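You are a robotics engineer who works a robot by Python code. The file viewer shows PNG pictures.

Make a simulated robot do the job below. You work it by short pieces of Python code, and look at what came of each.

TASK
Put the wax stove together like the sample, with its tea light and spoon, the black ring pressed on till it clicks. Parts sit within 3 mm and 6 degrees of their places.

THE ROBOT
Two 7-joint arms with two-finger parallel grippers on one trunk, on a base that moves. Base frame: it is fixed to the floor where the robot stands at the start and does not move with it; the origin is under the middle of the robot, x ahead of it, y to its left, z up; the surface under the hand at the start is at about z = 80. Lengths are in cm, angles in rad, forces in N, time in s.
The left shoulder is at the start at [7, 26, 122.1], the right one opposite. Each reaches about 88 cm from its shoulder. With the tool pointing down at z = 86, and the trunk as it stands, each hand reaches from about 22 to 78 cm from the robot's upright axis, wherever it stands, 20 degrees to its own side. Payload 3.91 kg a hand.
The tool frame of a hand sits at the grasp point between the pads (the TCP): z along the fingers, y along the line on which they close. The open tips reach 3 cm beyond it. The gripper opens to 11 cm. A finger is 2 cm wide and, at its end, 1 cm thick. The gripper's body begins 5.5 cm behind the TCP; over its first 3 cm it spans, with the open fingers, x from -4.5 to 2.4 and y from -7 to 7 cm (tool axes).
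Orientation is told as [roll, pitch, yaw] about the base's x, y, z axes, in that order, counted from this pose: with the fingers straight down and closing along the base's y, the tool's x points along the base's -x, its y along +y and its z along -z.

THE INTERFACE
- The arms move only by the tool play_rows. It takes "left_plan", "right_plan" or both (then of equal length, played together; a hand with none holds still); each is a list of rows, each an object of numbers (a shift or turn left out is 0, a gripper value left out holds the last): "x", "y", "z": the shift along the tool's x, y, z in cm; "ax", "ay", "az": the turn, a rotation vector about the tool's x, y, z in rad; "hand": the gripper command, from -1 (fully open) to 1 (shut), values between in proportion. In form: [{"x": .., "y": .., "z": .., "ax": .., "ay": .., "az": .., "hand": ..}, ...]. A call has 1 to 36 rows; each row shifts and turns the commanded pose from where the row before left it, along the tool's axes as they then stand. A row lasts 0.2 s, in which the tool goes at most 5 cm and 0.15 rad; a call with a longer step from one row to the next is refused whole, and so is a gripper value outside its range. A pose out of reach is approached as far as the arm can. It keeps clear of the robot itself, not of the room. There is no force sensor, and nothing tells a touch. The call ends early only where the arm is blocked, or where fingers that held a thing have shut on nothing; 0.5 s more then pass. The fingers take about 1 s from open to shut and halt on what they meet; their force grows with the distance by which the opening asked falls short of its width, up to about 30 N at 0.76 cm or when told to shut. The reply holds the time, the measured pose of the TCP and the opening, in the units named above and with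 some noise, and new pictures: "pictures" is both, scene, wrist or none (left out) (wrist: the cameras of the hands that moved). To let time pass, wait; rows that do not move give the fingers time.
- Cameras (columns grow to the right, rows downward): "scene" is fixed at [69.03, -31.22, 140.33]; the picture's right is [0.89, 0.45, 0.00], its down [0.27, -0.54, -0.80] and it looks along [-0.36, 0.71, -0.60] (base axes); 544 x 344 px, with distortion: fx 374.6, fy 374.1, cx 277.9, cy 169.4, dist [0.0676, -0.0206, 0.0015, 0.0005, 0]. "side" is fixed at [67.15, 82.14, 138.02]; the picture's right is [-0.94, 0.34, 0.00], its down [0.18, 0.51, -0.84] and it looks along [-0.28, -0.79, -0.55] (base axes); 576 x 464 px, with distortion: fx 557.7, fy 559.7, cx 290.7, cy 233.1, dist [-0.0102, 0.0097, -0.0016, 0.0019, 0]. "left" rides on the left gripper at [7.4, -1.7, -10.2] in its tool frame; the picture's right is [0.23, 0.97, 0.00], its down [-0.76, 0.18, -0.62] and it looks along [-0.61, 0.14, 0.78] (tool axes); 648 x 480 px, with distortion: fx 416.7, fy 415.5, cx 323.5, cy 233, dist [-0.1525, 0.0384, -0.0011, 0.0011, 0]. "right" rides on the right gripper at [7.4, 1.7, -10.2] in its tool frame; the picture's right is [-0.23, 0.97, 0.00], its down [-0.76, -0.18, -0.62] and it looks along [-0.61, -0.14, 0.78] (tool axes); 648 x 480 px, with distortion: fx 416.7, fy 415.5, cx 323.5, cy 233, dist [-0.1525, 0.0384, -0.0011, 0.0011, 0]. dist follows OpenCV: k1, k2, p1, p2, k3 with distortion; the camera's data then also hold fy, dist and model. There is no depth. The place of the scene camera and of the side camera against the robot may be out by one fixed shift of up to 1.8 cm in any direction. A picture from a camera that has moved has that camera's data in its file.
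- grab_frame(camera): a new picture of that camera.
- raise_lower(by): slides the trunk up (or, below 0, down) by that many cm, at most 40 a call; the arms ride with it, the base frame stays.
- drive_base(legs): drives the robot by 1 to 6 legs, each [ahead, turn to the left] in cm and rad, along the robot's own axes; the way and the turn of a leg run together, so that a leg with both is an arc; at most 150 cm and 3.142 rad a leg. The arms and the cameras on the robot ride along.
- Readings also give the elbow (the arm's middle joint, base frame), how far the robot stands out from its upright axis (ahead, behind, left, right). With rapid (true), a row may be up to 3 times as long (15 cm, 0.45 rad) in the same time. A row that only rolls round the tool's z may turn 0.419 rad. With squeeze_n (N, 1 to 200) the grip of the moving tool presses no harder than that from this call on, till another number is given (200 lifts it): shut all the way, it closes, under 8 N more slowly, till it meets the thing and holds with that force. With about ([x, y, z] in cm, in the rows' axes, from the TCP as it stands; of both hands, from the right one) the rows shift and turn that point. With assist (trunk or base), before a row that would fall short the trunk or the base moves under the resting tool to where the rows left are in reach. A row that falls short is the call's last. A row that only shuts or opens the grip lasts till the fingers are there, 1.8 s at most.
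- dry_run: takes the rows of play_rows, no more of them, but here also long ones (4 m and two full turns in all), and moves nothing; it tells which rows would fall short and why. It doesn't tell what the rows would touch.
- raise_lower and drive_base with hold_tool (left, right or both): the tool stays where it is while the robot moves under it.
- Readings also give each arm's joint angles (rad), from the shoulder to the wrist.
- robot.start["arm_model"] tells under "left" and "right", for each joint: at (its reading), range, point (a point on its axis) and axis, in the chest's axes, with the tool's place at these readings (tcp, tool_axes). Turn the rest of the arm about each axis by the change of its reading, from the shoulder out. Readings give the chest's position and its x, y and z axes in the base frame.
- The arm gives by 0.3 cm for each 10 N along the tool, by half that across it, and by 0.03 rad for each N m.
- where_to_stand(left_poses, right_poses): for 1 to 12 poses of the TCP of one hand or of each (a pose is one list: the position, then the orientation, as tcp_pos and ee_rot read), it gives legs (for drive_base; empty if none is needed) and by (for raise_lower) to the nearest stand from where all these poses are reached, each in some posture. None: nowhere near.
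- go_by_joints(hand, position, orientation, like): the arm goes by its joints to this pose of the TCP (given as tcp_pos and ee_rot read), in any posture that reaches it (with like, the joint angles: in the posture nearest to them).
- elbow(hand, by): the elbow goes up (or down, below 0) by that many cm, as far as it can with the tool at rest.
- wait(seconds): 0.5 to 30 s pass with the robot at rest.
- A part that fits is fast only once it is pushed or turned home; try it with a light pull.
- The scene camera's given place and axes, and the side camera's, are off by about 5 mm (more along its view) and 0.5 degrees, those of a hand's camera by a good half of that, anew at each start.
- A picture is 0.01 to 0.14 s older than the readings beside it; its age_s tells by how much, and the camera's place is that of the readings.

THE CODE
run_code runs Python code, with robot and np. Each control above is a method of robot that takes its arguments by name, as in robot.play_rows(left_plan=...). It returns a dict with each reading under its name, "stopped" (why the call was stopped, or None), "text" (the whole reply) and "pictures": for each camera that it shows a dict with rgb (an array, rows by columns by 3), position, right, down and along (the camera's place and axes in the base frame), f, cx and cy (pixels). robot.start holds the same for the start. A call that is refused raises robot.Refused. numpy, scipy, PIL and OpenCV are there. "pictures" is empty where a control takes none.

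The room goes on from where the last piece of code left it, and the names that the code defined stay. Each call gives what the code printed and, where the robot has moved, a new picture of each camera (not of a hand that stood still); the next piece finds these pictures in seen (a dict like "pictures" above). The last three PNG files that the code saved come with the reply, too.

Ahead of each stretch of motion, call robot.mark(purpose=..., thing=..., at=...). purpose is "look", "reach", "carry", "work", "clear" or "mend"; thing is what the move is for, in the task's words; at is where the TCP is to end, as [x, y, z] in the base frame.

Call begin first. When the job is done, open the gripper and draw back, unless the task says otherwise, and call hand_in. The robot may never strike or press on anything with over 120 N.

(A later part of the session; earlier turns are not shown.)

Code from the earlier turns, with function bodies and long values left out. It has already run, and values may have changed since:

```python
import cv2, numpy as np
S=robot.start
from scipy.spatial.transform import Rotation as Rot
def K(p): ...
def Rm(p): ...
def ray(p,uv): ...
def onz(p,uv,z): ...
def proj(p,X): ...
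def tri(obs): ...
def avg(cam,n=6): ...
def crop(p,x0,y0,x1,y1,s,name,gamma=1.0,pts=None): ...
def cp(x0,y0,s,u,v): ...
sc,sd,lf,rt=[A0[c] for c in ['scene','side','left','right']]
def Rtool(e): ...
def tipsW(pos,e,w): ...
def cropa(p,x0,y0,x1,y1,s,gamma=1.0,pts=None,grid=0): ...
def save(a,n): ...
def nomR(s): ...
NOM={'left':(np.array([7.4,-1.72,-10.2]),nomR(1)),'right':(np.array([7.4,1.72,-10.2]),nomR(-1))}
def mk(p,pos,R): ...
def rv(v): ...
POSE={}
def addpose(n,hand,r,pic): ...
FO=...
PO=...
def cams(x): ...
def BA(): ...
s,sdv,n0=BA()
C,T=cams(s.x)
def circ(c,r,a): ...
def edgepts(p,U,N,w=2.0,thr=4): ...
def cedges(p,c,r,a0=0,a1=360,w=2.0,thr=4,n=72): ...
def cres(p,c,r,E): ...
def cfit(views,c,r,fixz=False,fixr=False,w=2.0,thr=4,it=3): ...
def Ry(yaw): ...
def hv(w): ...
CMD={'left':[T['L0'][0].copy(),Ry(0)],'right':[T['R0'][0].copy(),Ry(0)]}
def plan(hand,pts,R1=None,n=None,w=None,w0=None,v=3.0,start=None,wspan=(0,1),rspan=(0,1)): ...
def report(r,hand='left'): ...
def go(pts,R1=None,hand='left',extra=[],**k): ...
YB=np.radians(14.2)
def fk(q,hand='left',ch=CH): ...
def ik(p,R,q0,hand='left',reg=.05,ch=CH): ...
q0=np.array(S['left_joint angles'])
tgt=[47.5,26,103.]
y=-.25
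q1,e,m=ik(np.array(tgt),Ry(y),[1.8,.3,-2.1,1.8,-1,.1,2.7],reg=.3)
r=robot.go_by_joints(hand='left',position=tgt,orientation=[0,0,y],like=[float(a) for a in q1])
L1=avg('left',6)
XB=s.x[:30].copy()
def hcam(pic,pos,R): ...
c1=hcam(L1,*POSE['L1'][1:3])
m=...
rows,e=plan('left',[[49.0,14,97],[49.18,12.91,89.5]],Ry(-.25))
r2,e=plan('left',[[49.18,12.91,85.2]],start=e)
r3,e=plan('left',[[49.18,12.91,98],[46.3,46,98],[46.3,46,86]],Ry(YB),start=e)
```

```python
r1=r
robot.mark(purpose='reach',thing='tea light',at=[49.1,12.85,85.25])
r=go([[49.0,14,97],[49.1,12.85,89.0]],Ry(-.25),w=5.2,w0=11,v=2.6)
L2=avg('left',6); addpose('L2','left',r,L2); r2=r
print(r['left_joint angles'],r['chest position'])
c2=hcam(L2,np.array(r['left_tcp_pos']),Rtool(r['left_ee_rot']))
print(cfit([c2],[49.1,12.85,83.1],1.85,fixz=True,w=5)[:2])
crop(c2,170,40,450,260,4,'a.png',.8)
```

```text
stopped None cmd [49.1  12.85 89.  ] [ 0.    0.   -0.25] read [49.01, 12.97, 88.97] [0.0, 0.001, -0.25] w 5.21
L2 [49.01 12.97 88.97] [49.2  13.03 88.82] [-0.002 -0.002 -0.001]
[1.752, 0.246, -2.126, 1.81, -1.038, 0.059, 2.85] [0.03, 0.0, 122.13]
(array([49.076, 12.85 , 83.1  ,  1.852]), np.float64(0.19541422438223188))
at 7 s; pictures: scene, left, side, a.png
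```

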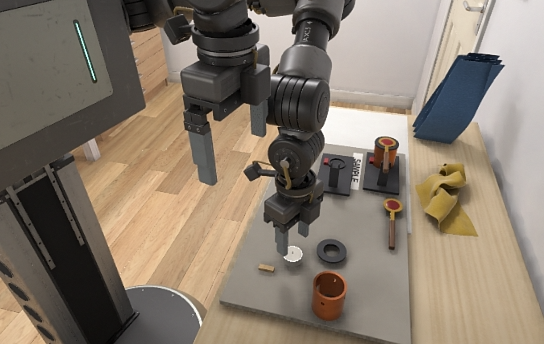

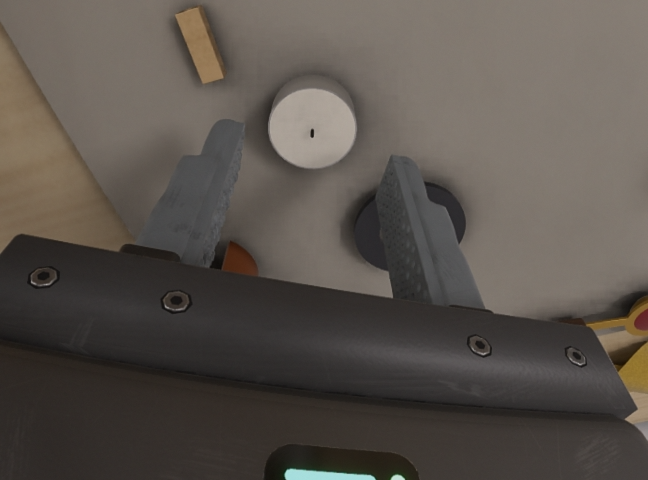

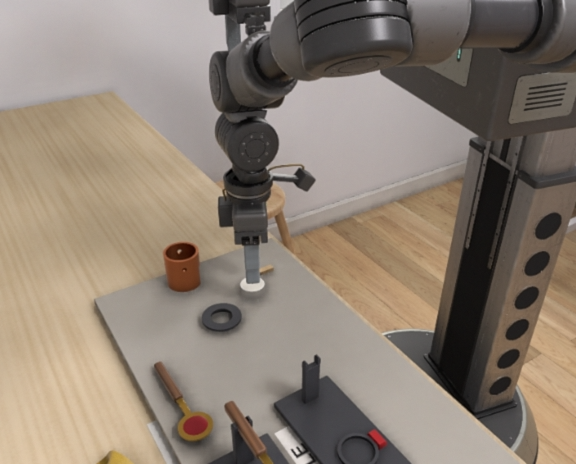

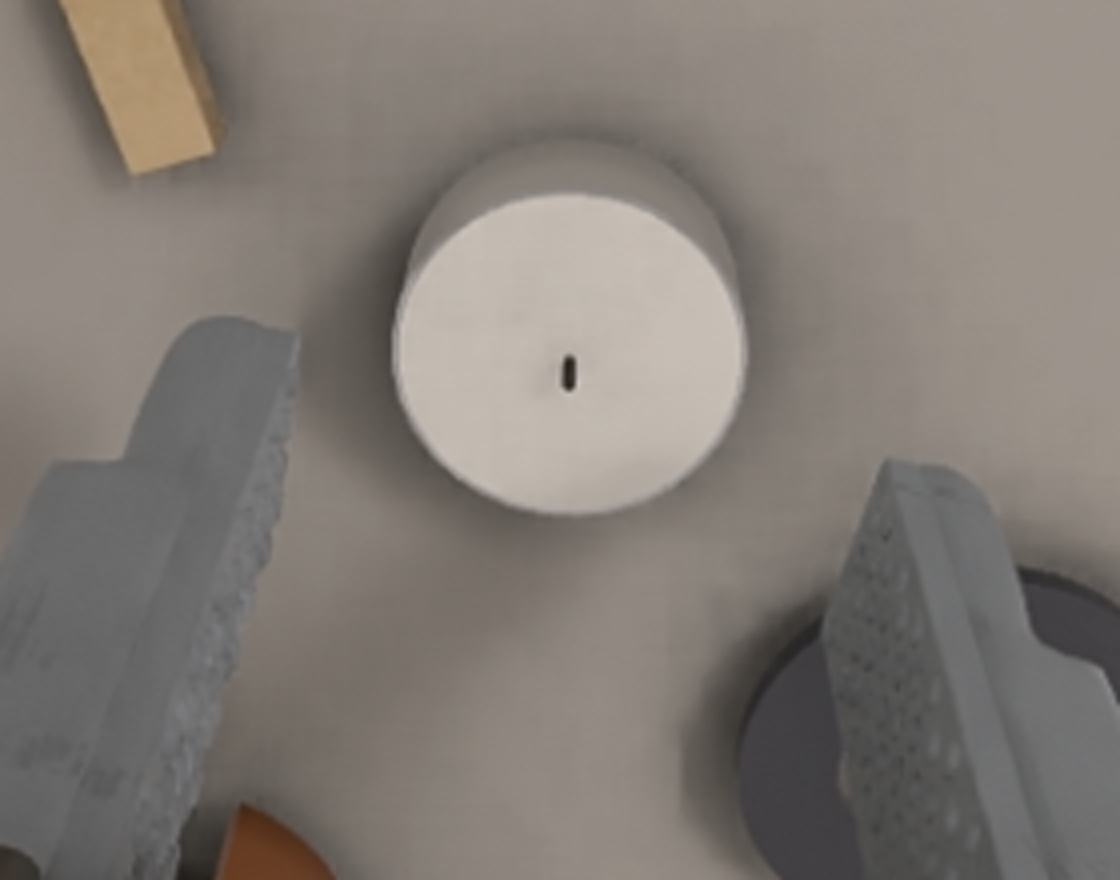

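```python
def addpose(n,hand,r,pic):
    R1=Rtool(r[hand+'_ee_rot']); R2=Rm(pic).T@NOM[hand][1]
    R=Rot.from_matrix([R1,R2]).mean(weights=[.7,.3]).as_matrix()
    p1=np.array(r[hand+'_tcp_pos']); p2=pic['position']-R@(NOM[hand][0]-([.22,0,0] if hand=='left' else 0))
    print(n,p1,p2.round(2),Rot.from_matrix(R1@R2.T).as_rotvec().round(4))
    POSE[n]=[hand,.75*p1+.25*p2,R,r[hand+'_grip_width'],pic]
addpose('L0','left',S,lf); addpose('R0','right',S,rt); addpose('L1','left',r1,L1); addpose('L2','left',r2,L2)
def ccen(p,c,r,**k):
    x,m,E=cfit([p],c,r,fixz=True,**k); return proj(p if not isinstance(p,tuple) else p[0],x[:3])[0]
PO['tea']['L1']=ccen(c1,[49.14,12.79,83.1],1.85); PO['tea']['L2']=ccen(c2,[49.076,12.85,83.1],1.85)
for k in('scene','side','R0'): PO['tea'][k]=ccen(C[k],[49.18,12.91,83.1],1.9,w=1.5); PO['chim'][k]=ccen(C[k],[58.98,6.49,87.46],2.38,w=1.5)
PO['seat']['L1']=ccen(c1,[46.3,45.81,82.8],2.33,thr=2); PO['seat']['L0']=ccen(C['L0'],[46.31,45.95,82.8],2.33,thr=2)
PO['ring']['L1']=ccen(c1,[55.3,17.8,82.4],3.0)
PO['w1']={'L1':cp(60,0,5,124,264),'L2':cp(170,40,4,132,176),'R0':cp(360,0,6,264,66)}
PO['w2']={'L1':cp(60,0,5,179,242),'L2':cp(170,40,4,215,152),'R0':cp(360,0,6,319,37)}
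PO['label']={'scene':cp(300,125,8,468,521),'L0':cp(130,10,4,320,476),'side':cp(260,340,7,99,654),'L1':cp(420,0,5,301,616)}
PO['c2']['L1']=cp(420,0,5,110,571); PO['c1']['L1']=cp(420,0,5,42,31); PO['s1']['L1']=cp(420,0,5,320,690)
FO+=[('L2','L2',1,-1,cp(170,40,4,299,332)),('L2','L2',1,1,cp(170,40,4,886,458)),('L2','L2',-1,1,cp(170,40,4,821,632))]
s,sdv,n0=BA()
def show():
    global C,T,XB
    print(s.x[:n0].reshape(-1,6)); print(s.fun[n0:].round(1))
    for k,X,e in zip(PO,s.x[n0:].reshape(-1,3),sdv[n0:].reshape(-1,3)): print(k,X,e)
    C,T=cams(s.x); XB=s.x[:30].copy()
show(); print(T['L2'][0])
```

```text
L0 [ 40.91  48.32 111.55] [ 40.98  48.35 111.47] [ 0.001 -0.003 -0.   ]
R0 [ 45.71   1.06 115.64] [ 45.74   1.25 115.71] [-0.001 -0.001  0.001]
L1 [ 47.46  26.05 102.98] [ 47.48  26.09 103.13] [-0.001 -0.     0.003]
L2 [49.01 12.97 88.97] [49.   13.07 88.83] [-0.002 -0.002 -0.001]
[[ 0.031  0.159  0.118 -0.001  0.002  0.005]
 [-0.105 -0.384 -0.107 -0.003  0.002  0.004]
 [-0.042  0.307 -0.409  0.001 -0.005  0.001]
 [-0.416 -0.381  0.508  0.     0.002  0.   ]
 [-0.297 -0.901  0.045 -0.027 -0.007  0.082]
 [-0.027 -0.01  -0.007 -0.     0.    -0.   ]
 [-0.063 -0.024  0.004  0.     0.    -0.001]
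 [ 0.045  0.061  0.018  0.    -0.     0.   ]
 [ 0.049 -0.013 -0.015 -0.    -0.     0.   ]]
[ 0.3 -0.4 -0.8  0.2  0.1  0.6 -0.1  0.3  0.3 -0.4  0.3  0.7 -0.4 -0.4 -0.2  0.2 -0.8  0.4  0.1  0.3  0.7 -0.2  0.2  0.  -0.4 -0.1  0.2  0.2 -0.7
 -0.4  0.3 -0.  -0.3 -0.9 -0.5 -0.   0.3  0.5 -0.2 -0.1  0.2 -1.1  0.6  0.   0.6  0.2 -0.3  0.1 -0.3  0.3 -0.1 -0.5 -0.7 -0.2  0.   0.7  0.3  0.4
 -0.1 -0.1  0.4 -0.1 -0.2  0.1  0.4  0.1 -0.8  0.7  0.2  0.7  0.3 -0.1  0.4  0.4  0.1  0.   0.2 -0.2  0.3  0.1 -0.2 -1.   0.4  0.1  0.1  0.8 -0.2
  0.9  0.5  0.2 -0.7 -0.9  0.3 -0.4  0.3 -0.  -0.  -0.1  0.2 -0.3 -0.2  0.2  0.   0.2 -0.  -0.2  0.1 -0.1 -0.  -0.   0.3 -0.3 -0.3 -0.2 -0.4  0.1
  0.2 -0.2  0.5 -0.5 -0.2  0.8 -0.3 -1.  -0.3  0.4  0.3 -0.2 -0.2  0.1 -0.3 -0.1  0.3  0.2  0.  -0.1 -0.2 -0. ]
tea [49.079 12.866 83.089] [0.075 0.068 0.117]
ring [55.272 17.891 82.281] [0.084 0.071 0.124]
chim [58.873  6.421 87.4  ] [0.087 0.08  0.124]
spoon [62.937 36.36  82.696] [0.1   0.088 0.131]
key [43.416 45.314 83.093] [0.081 0.087 0.132]
c1 [44.923 33.832 82.254] [0.075 0.071 0.124]
c2 [53.017 35.887 82.23 ] [0.083 0.076 0.122]
c3 [41.069 49.239 82.246] [0.09  0.095 0.183]
seat [46.155 45.901 82.824] [0.08  0.087 0.122]
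smp [56.552 51.891 88.972] [0.109 0.1   0.151]
s1 [55.118 39.807 82.185] [0.087 0.081 0.123]
w1 [47.246  8.219 82.044] [0.077 0.077 0.142]
w2 [47.03   9.153 81.982] [0.077 0.075 0.143]
label [54.14  39.515 81.394] [0.086 0.081 0.124]
[49.056 12.982 88.919]
at 7 s; pictures: none, as the robot has not moved
```

```python
rows,e=plan('left',[[49.12,12.77,85.25]],n=5)
r=robot.play_rows(left_plan=rows+[{'hand':1}],squeeze_n=10); CMD['left']=e; report(r)
L3=avg('left',6); addpose('L3','left',r,L3)
c3=hcam(L3,*POSE['L3'][1:3])
def tool(X,n): return (np.array(X)-POSE[n][1])@POSE[n][2]
x,m,E=cfit([c3],[49.08,12.87,83.08],1.85,fixz=True,w=5); print(x,m,tool(x[:3],'L3'))
crop(c3,190,80,430,280,5,'a.png',.8,E[0])
```

```text
stopped None cmd [49.12 12.77 85.25] [ 0.    0.   -0.25] read [49.16, 12.8, 85.13] [-0.002, 0.001, -0.25] w 3.74
L3 [49.16 12.8  85.13] [49.09 12.78 85.11] [-0.003 -0.001 -0.003]
[49.048 12.815 83.08   1.847] 0.1973769712900873 [ 0.095 -0.     2.044]
at 10 s; pictures: scene, left, side, a.png
```

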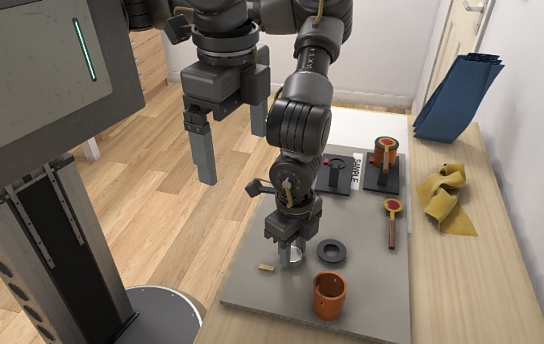

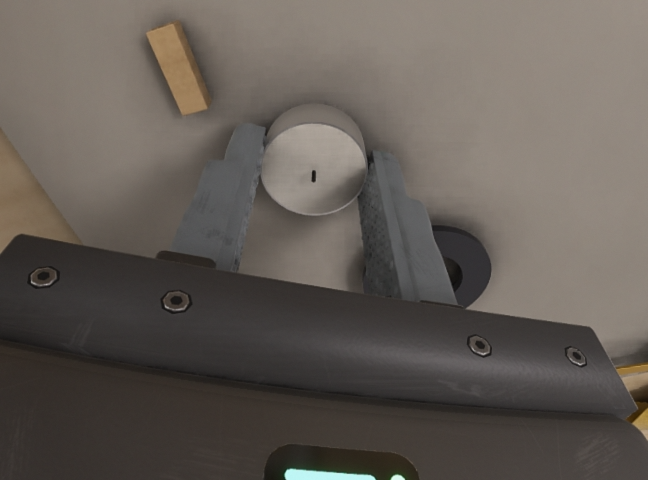

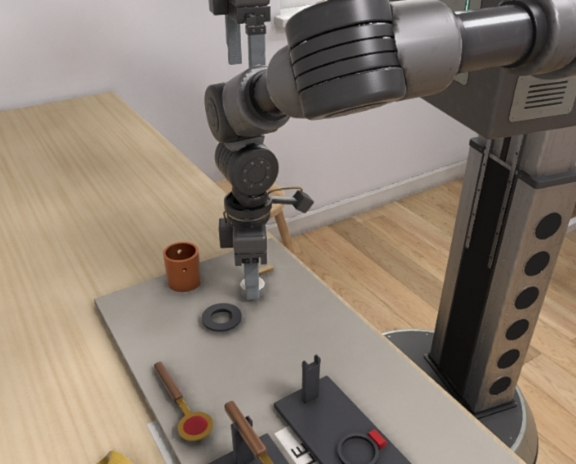

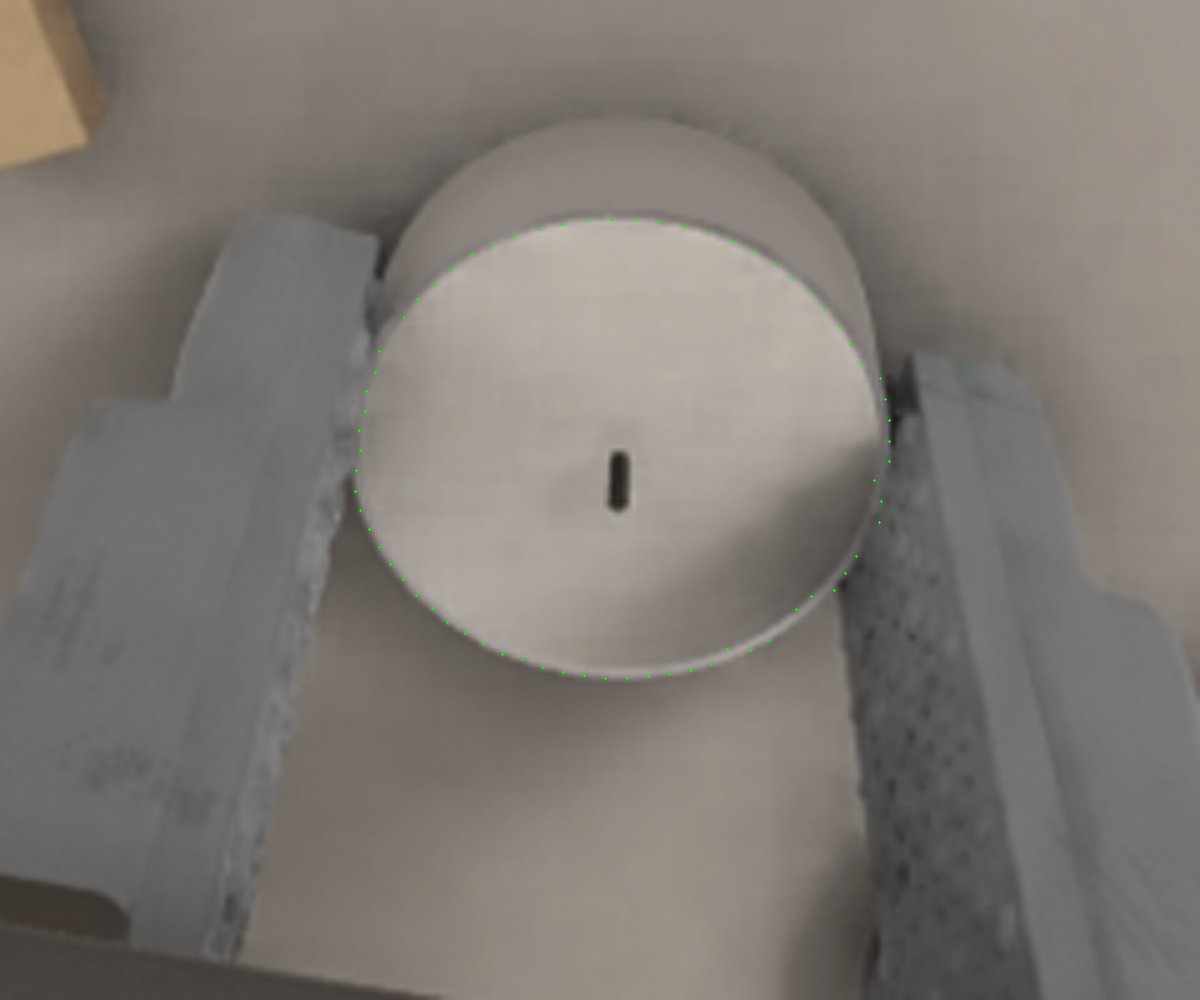

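```python
def trace(rows,start=None):
    p,R=start or CMD['left']; out=[]
    for w in rows:
        p=p+R@[w.get(k,0) for k in 'xyz']; R=R@rv([w.get(k,0) for k in('ax','ay','az')]); out.append(p)
    return np.array(out)
pts=[[49.1,12.8,96],[46.22,45.92,100],[46.22,45.92,88.3]]
rows,e=plan('left',pts,Ry(YB)); tr=trace(rows); print(tr)
near=tr[(tr[:,1]>32.5)&(tr[:,1]<41.5)]
assert near[:,2].min()>94.5
robot.mark(purpose='carry',thing='tea light',at=[46.22,45.92,86.0])
r=go(pts,Ry(YB)); print(r['left_joint angles'])
L4=avg('left',8); addpose('L4','left',r,L4); c4=hcam(L4,*POSE['L4'][1:3])
a=np.radians(np.arange(0,360,5))
crop(c4,190,40,430,240,5,'a.png',.6,np.r_[proj(c4,circ([46.155,45.9,82.8],2.33,a)),proj(c4,circ([46.155,45.9,82.8],1.98,a))])
```

```text
[[49.118 12.781 85.763]
 [49.104 12.924 87.206]
 [49.049 13.511 89.376]
 [48.919 14.966 91.896]
 [48.695 17.497 94.223]
 [48.397 20.899 96.007]
 [48.055 24.827 97.218]
 [47.691 29.007 97.956]
 [47.323 33.238 98.286]
 [46.966 37.339 98.045]
 [46.646 41.02  96.975]
 [46.406 43.779 94.943]
 [46.278 45.254 92.442]
 [46.231 45.791 90.258]
 [46.221 45.912 88.813]
 [46.22  45.92  88.3  ]]
stopped None cmd [46.22 45.92 88.3 ] [0.    0.    0.248] read [46.1, 46.05, 88.33] [0.001, 0.0, 0.247] w 3.74
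[1.766, 1.045, -2.157, 1.792, -1.145, 0.003, 2.536]
L4 [46.1  46.05 88.33] [46.09 45.98 88.37] [-0.     0.003  0.002]
at 14 s; pictures: scene, left, side, a.png
```

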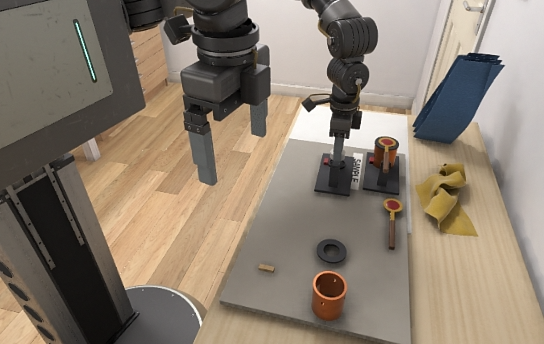

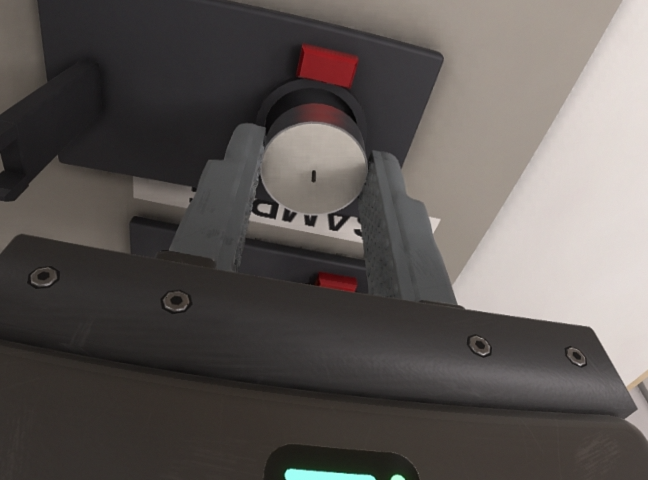

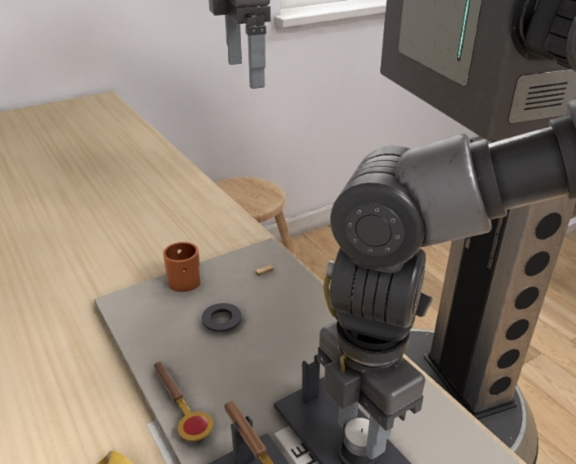

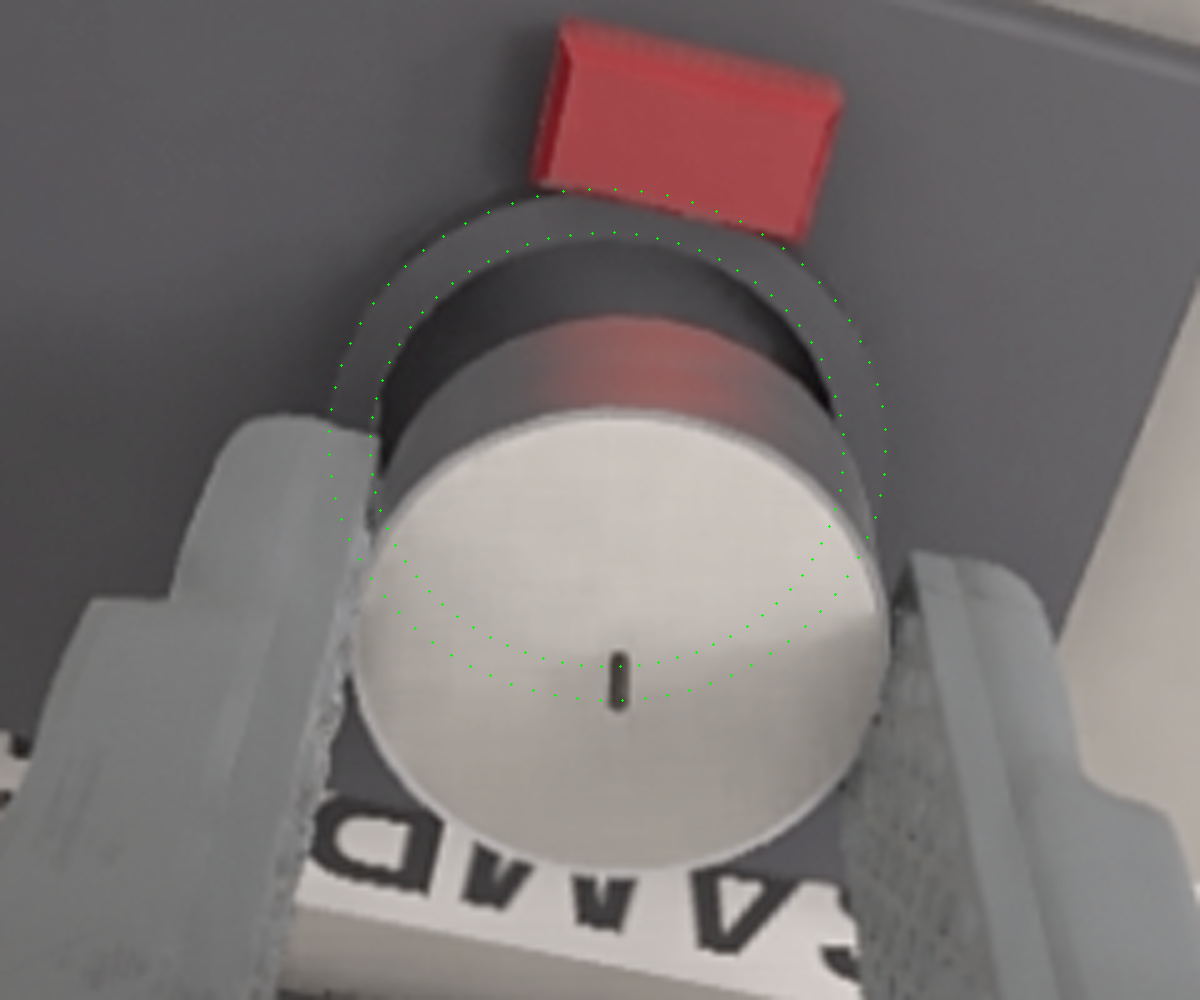

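```python
p4,R4=POSE['L4'][1:3]
for rr in(1.95,2.0):
    x,m,E=cfit([(c4,130,270)],[46.17,45.87,82.78],rr,fixz=True,fixr=True,w=3,thr=2); print('seat in',x,m,len(E[0]))
x,m,E=cfit([(c4,130,270)],[46.17,45.87,82.78],1.95,fixz=True,w=3,thr=2); print('seat in free',x,m,len(E[0]))
tb=p4+R4@[.09,0,3.7]; tt=p4+R4@[.09,0,2.05]; print(tb,tt)
x,m,E2=cfit([(c4,130,260)],tb,1.88,fixz=True,fixr=True,w=3,thr=2); print('tea bottom',x,m,len(E2[0]))
x,m,E3=cfit([(c4,-60,80)],tt,1.88,fixz=True,fixr=True,w=3,thr=2); print('tea top far',x,m,len(E3[0]))
x,m,E3=cfit([c4],tt,1.88,fixz=True,w=3,thr=2); print('tea top',x,m,len(E3[0]))
def fixed(c,n=8):
    q=avg(c,n); return mk(q,C[c]['position'],Rm(C[c]))
s4=fixed('side'); crop(s4,325,405,400,464,14,'a.png',.6,np.r_[proj(s4,circ(tb,1.88,a)),proj(s4,circ(tt,1.88,a)),proj(s4,circ([46.155,45.9,82.8],2.33,a))])
print(cfit([(s4,-120,90)],tt,1.88,fixz=True,w=1.5)[:2])
crop(c4,0,0,460,260,3,'b.png',.6,proj(c4,s.x[n0:].reshape(-1,3)))
```

```text
seat in [46.189 45.904 82.78   1.95 ] 0.1006333707530157 71
seat in [46.246 45.923 82.78   2.   ] 0.2022294442903919 72
seat in free [46.189 45.904 82.78   1.951] 0.09921433961884726 71
[46.012 46.015 84.639] [46.011 46.013 86.289]
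tea bottom [45.986 45.995 84.639  1.88 ] 0.10047794044262082 72
tea top far [45.982 45.987 86.289  1.88 ] 0.15007896829768502 72
tea top [46.004 45.985 86.289  1.867] 0.5471343141251976 72
(array([46.034, 46.103, 86.289,  1.877]), np.float64(0.09901995324079728))
at 14 s; pictures: a.png, b.png
```

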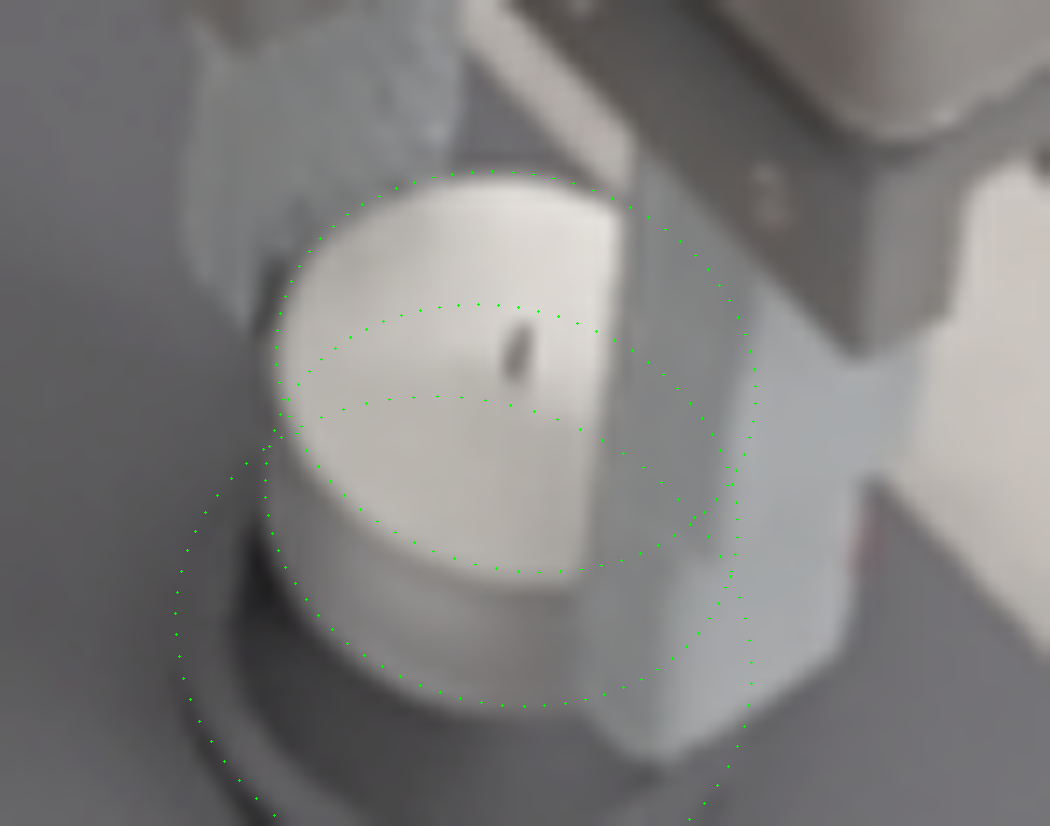

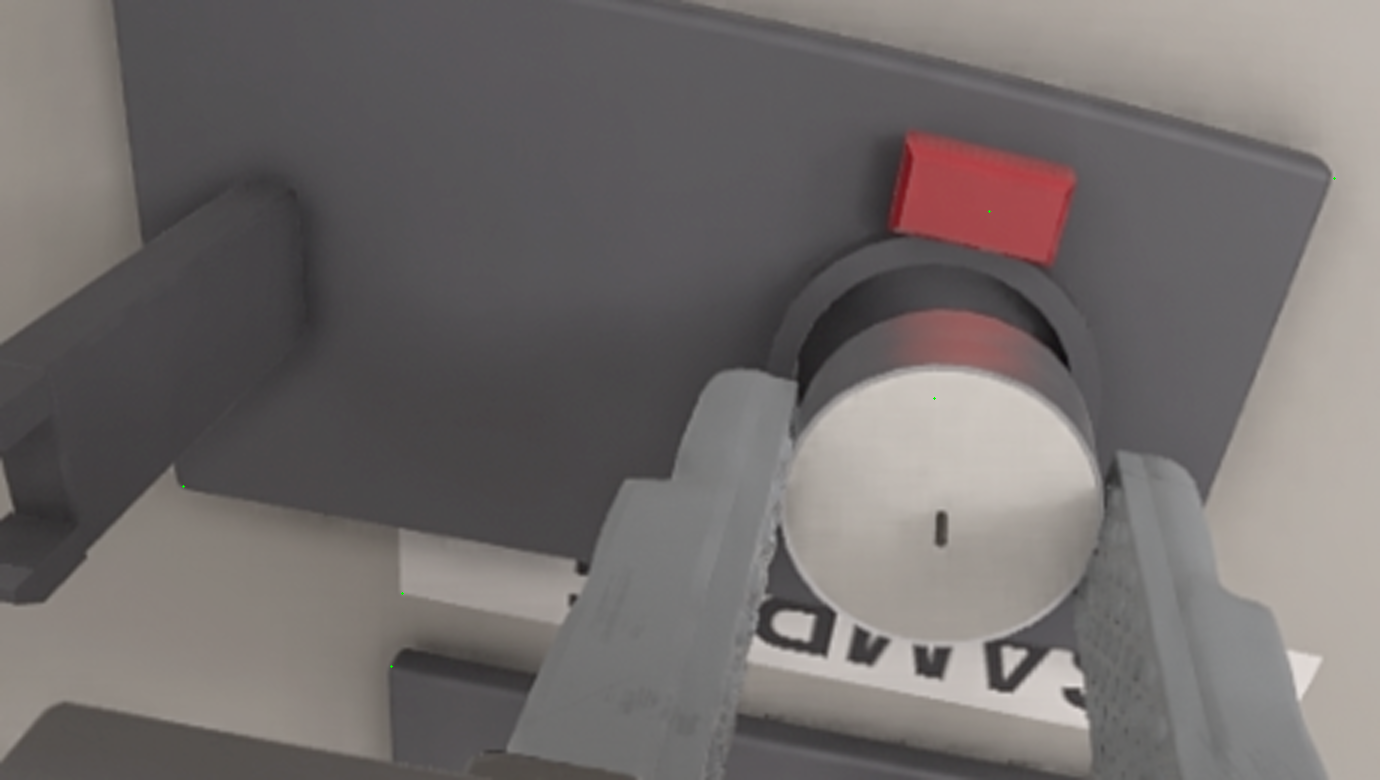

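```python
def rel(d,**k): return go([CMD['left'][0]+np.array(d,float)],**k)
def look(n,r,k=8):
    P_=avg('left',k); addpose(n,'left',r,P_); return hcam(P_,*POSE[n][1:3])
r=rel([.17,-.10,-1.6],n=3)
c5=look('L5',r); p5,R5=POSE['L5'][1:3]
tb=p5+R5@[.11,0,3.7]
x,m,E2=cfit([(c5,130,260)],tb,1.88,fixz=True,fixr=True,w=1.5,thr=2); print('tea bottom',x,m,len(E2[0]))
x,m,E=cfit([(c5,135,260)],[46.19,45.9,82.78],1.95,fixz=True,fixr=True,w=2,thr=2); print('seat in',x,m,len(E[0]))
crop(c5,240,60,400,180,7,'a.png',.6,np.r_[E[0],E2[0]])
```

```text
stopped None cmd [46.39 45.82 86.7 ] [0.    0.    0.248] read [46.38, 45.89, 86.62] [0.001, 0.0, 0.247] w 3.74
L5 [46.38 45.89 86.62] [46.41 45.92 86.8 ] [-0.001  0.002 -0.002]
tea bottom [46.273 45.859 82.964  1.88 ] 0.10147088534756464 72
seat in [46.184 45.907 82.78   1.95 ] 0.10257175530016809 67
at 15 s; pictures: scene, left, side, a.png
```

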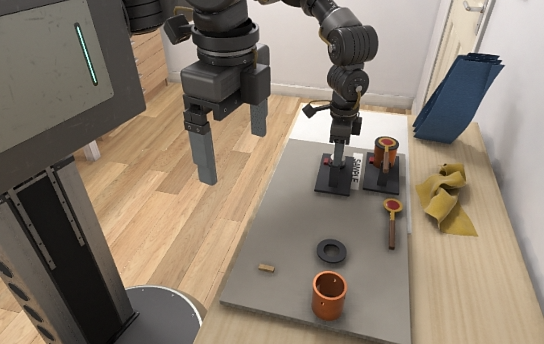

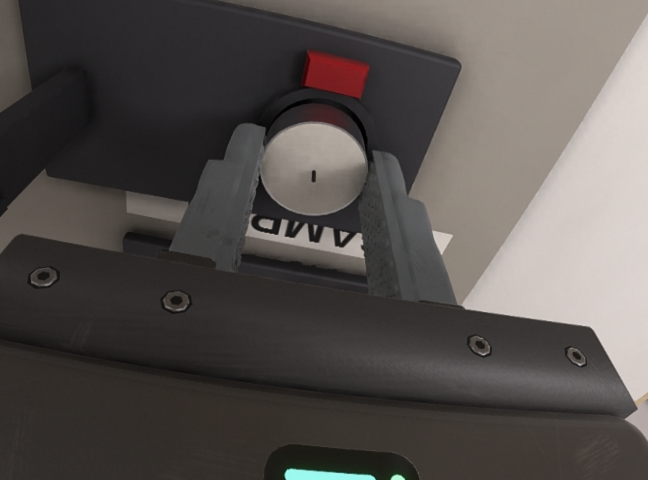

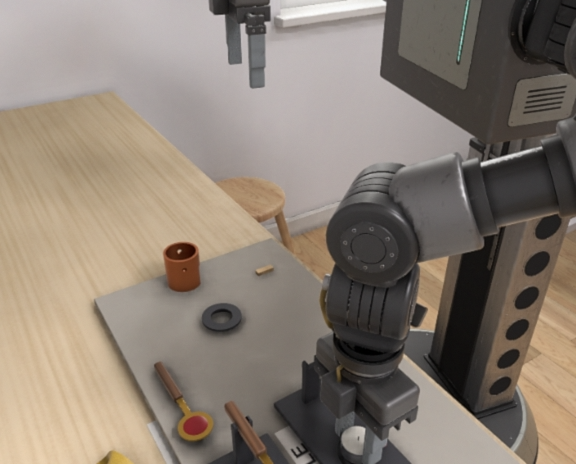

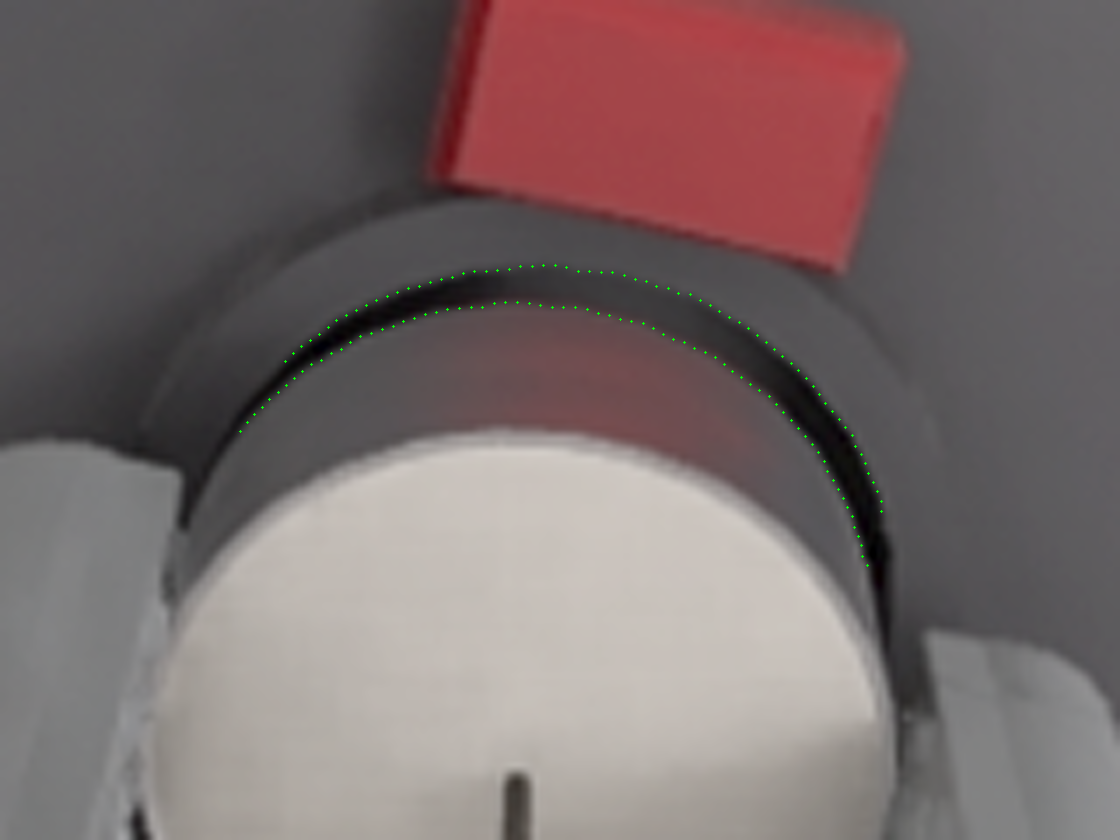

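```python
p=CMD['left'][0]
r=go([p+[-.08,.05,-.05],p+[-.08,.05,-.7]],n=4)
c6=look('L6',r); p6,R6=POSE['L6'][1:3]
tt=p6+R6@[.11,0,2.05]
x,m,E3=cfit([(c6,-60,80)],tt,1.88,fixz=True,fixr=True,w=3,thr=2); print('tea top far',x,m,tool(x[:3],'L6'))
save(np.vstack([cropa(c,230,40,410,225,3,.6) for c in (c5,c6)]),'a.png')
s6=fixed('side'); crop(s6,325,405,400,464,14,'b.png',.6)
```

```text
stopped None cmd [46.31 45.87 86.  ] [0.    0.    0.248] read [46.31, 45.87, 86.02] [0.001, 0.0, 0.247] w 3.74
L6 [46.31 45.87 86.02] [46.21 45.77 86.21] [-0.001  0.001 -0.001]
tea top far [46.171 45.801 84.019  1.88 ] 0.09142909050605158 [ 0.122 -0.016  2.05 ]
at 16 s; pictures: scene, left, side, a.png, b.png
```

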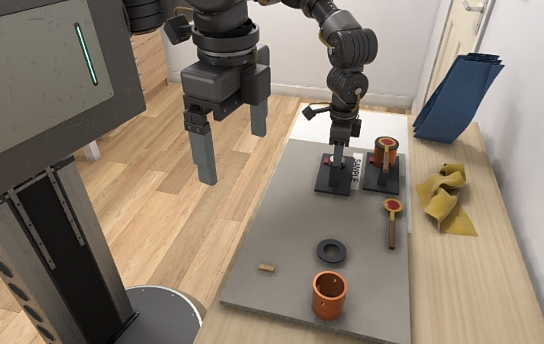

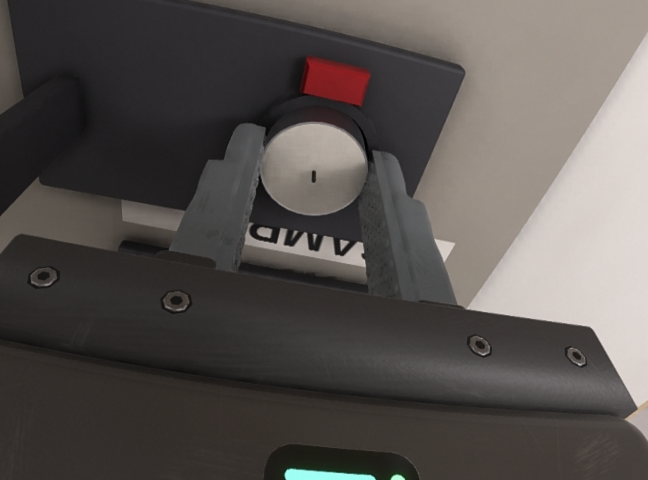

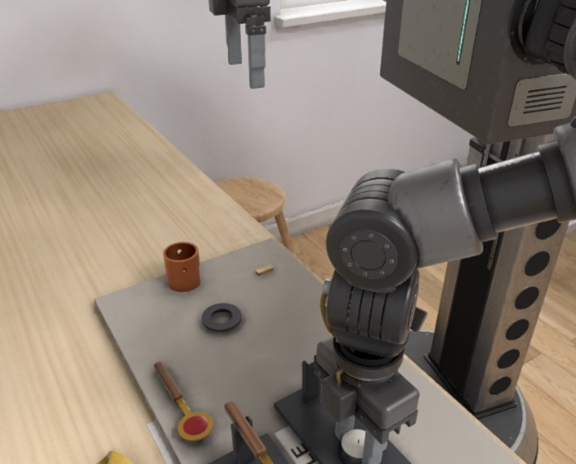

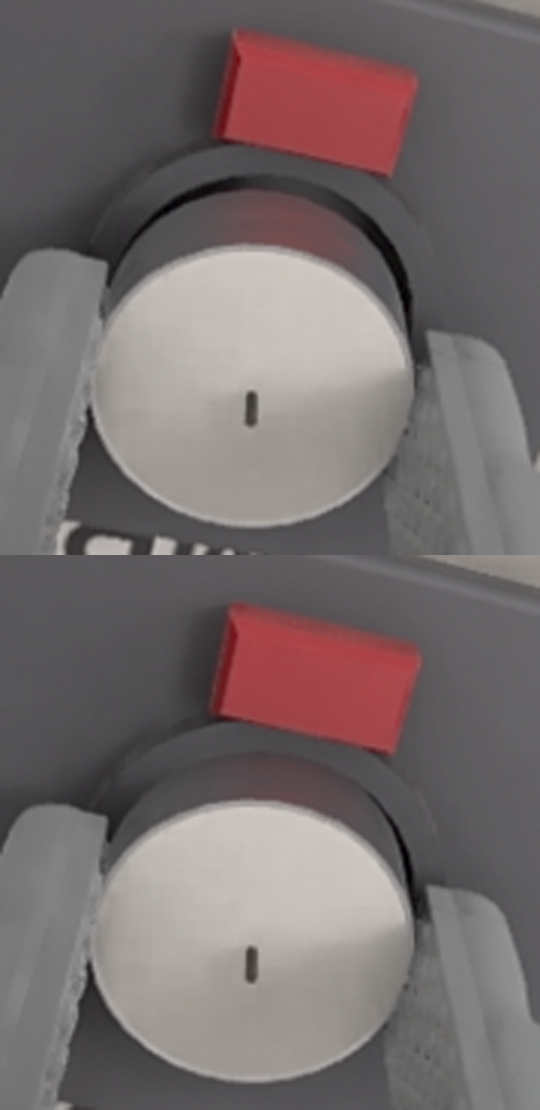

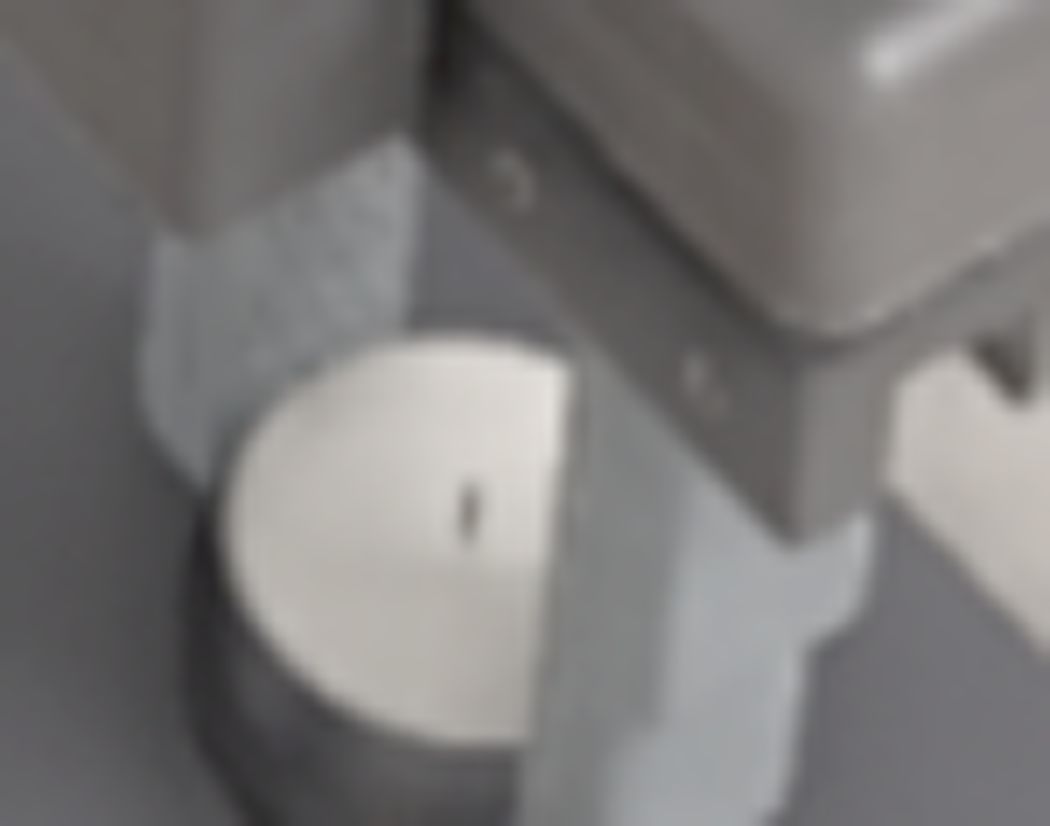

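```python
p=CMD['left'][0].copy()
pts=[p+[0,0,14.5],[58.87,6.42,98],[58.87,6.42,92.3]]
rows,e=plan('left',pts,Ry(-.035),w=7.6,w0=5.4,wspan=(.25,.7),rspan=(.15,.8)); tr=trace(rows); print(tr)
d=robot.dry_run(left_plan=rows+plan('left',[[58.87,6.42,87.2]],start=e)[0])['text']; print(d)
if 'every row' in d:
    robot.mark(purpose='clear',thing='tea light',at=[float(v) for v in p])
    r=robot.play_rows(left_plan=[{'hand':hv(5.4)}]); report(r)
    c7=look('L7',r,4); crop(c7,220,40,420,240,5,'b.png',.6)
    robot.mark(purpose='reach',thing='stove chimney',at=[58.87,6.42,87.2])
    r=robot.play_rows(left_plan=rows); CMD['left']=e; report(r); print(r['left_joint angles'])
    c8=look('L8',r); crop(c8,190,40,440,260,5,'a.png',.8)
```

```text
[[46.312 45.865 86.459]
 [46.335 45.792 87.761]
 [46.435 45.477 89.779]
 [46.708 44.621 92.3  ]
 [47.266 42.869 94.916]
 [48.146 40.102 97.076]
 [49.264 36.592 98.481]
 [50.507 32.686 99.182]
 [51.801 28.623 99.346]
 [53.094 24.561 99.14 ]
 [54.352 20.61  98.768]
 [55.54  16.879 98.242]
 [56.621 13.484 97.529]
 [57.552 10.561 96.589]
 [58.276  8.285 95.384]
 [58.718  6.897 93.966]
 [58.86   6.453 92.757]
 [58.87   6.42  92.3  ]]
every row is in reach
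stopped None cmd [46.31 45.87 86.  ] [0.    0.    0.248] read [46.31, 45.92, 86.02] [0.001, 0.0, 0.247] w 5.41
L7 [46.31 45.92 86.02] [45.97 45.82 85.91] [-0.001  0.002  0.001]
stopped None cmd [58.87  6.42 92.3 ] [ 0.     0.    -0.035] read [58.78, 6.42, 92.19] [0.001, 0.002, -0.034] w 7.72
[1.717, 0.033, -2.004, 1.244, -1.208, 0.274, 2.768]
L8 [58.78  6.42 92.19] [58.7   6.43 92.11] [ 0.001  0.001 -0.001]
at 20 s; pictures: scene, left, side, b.png, a.png
```

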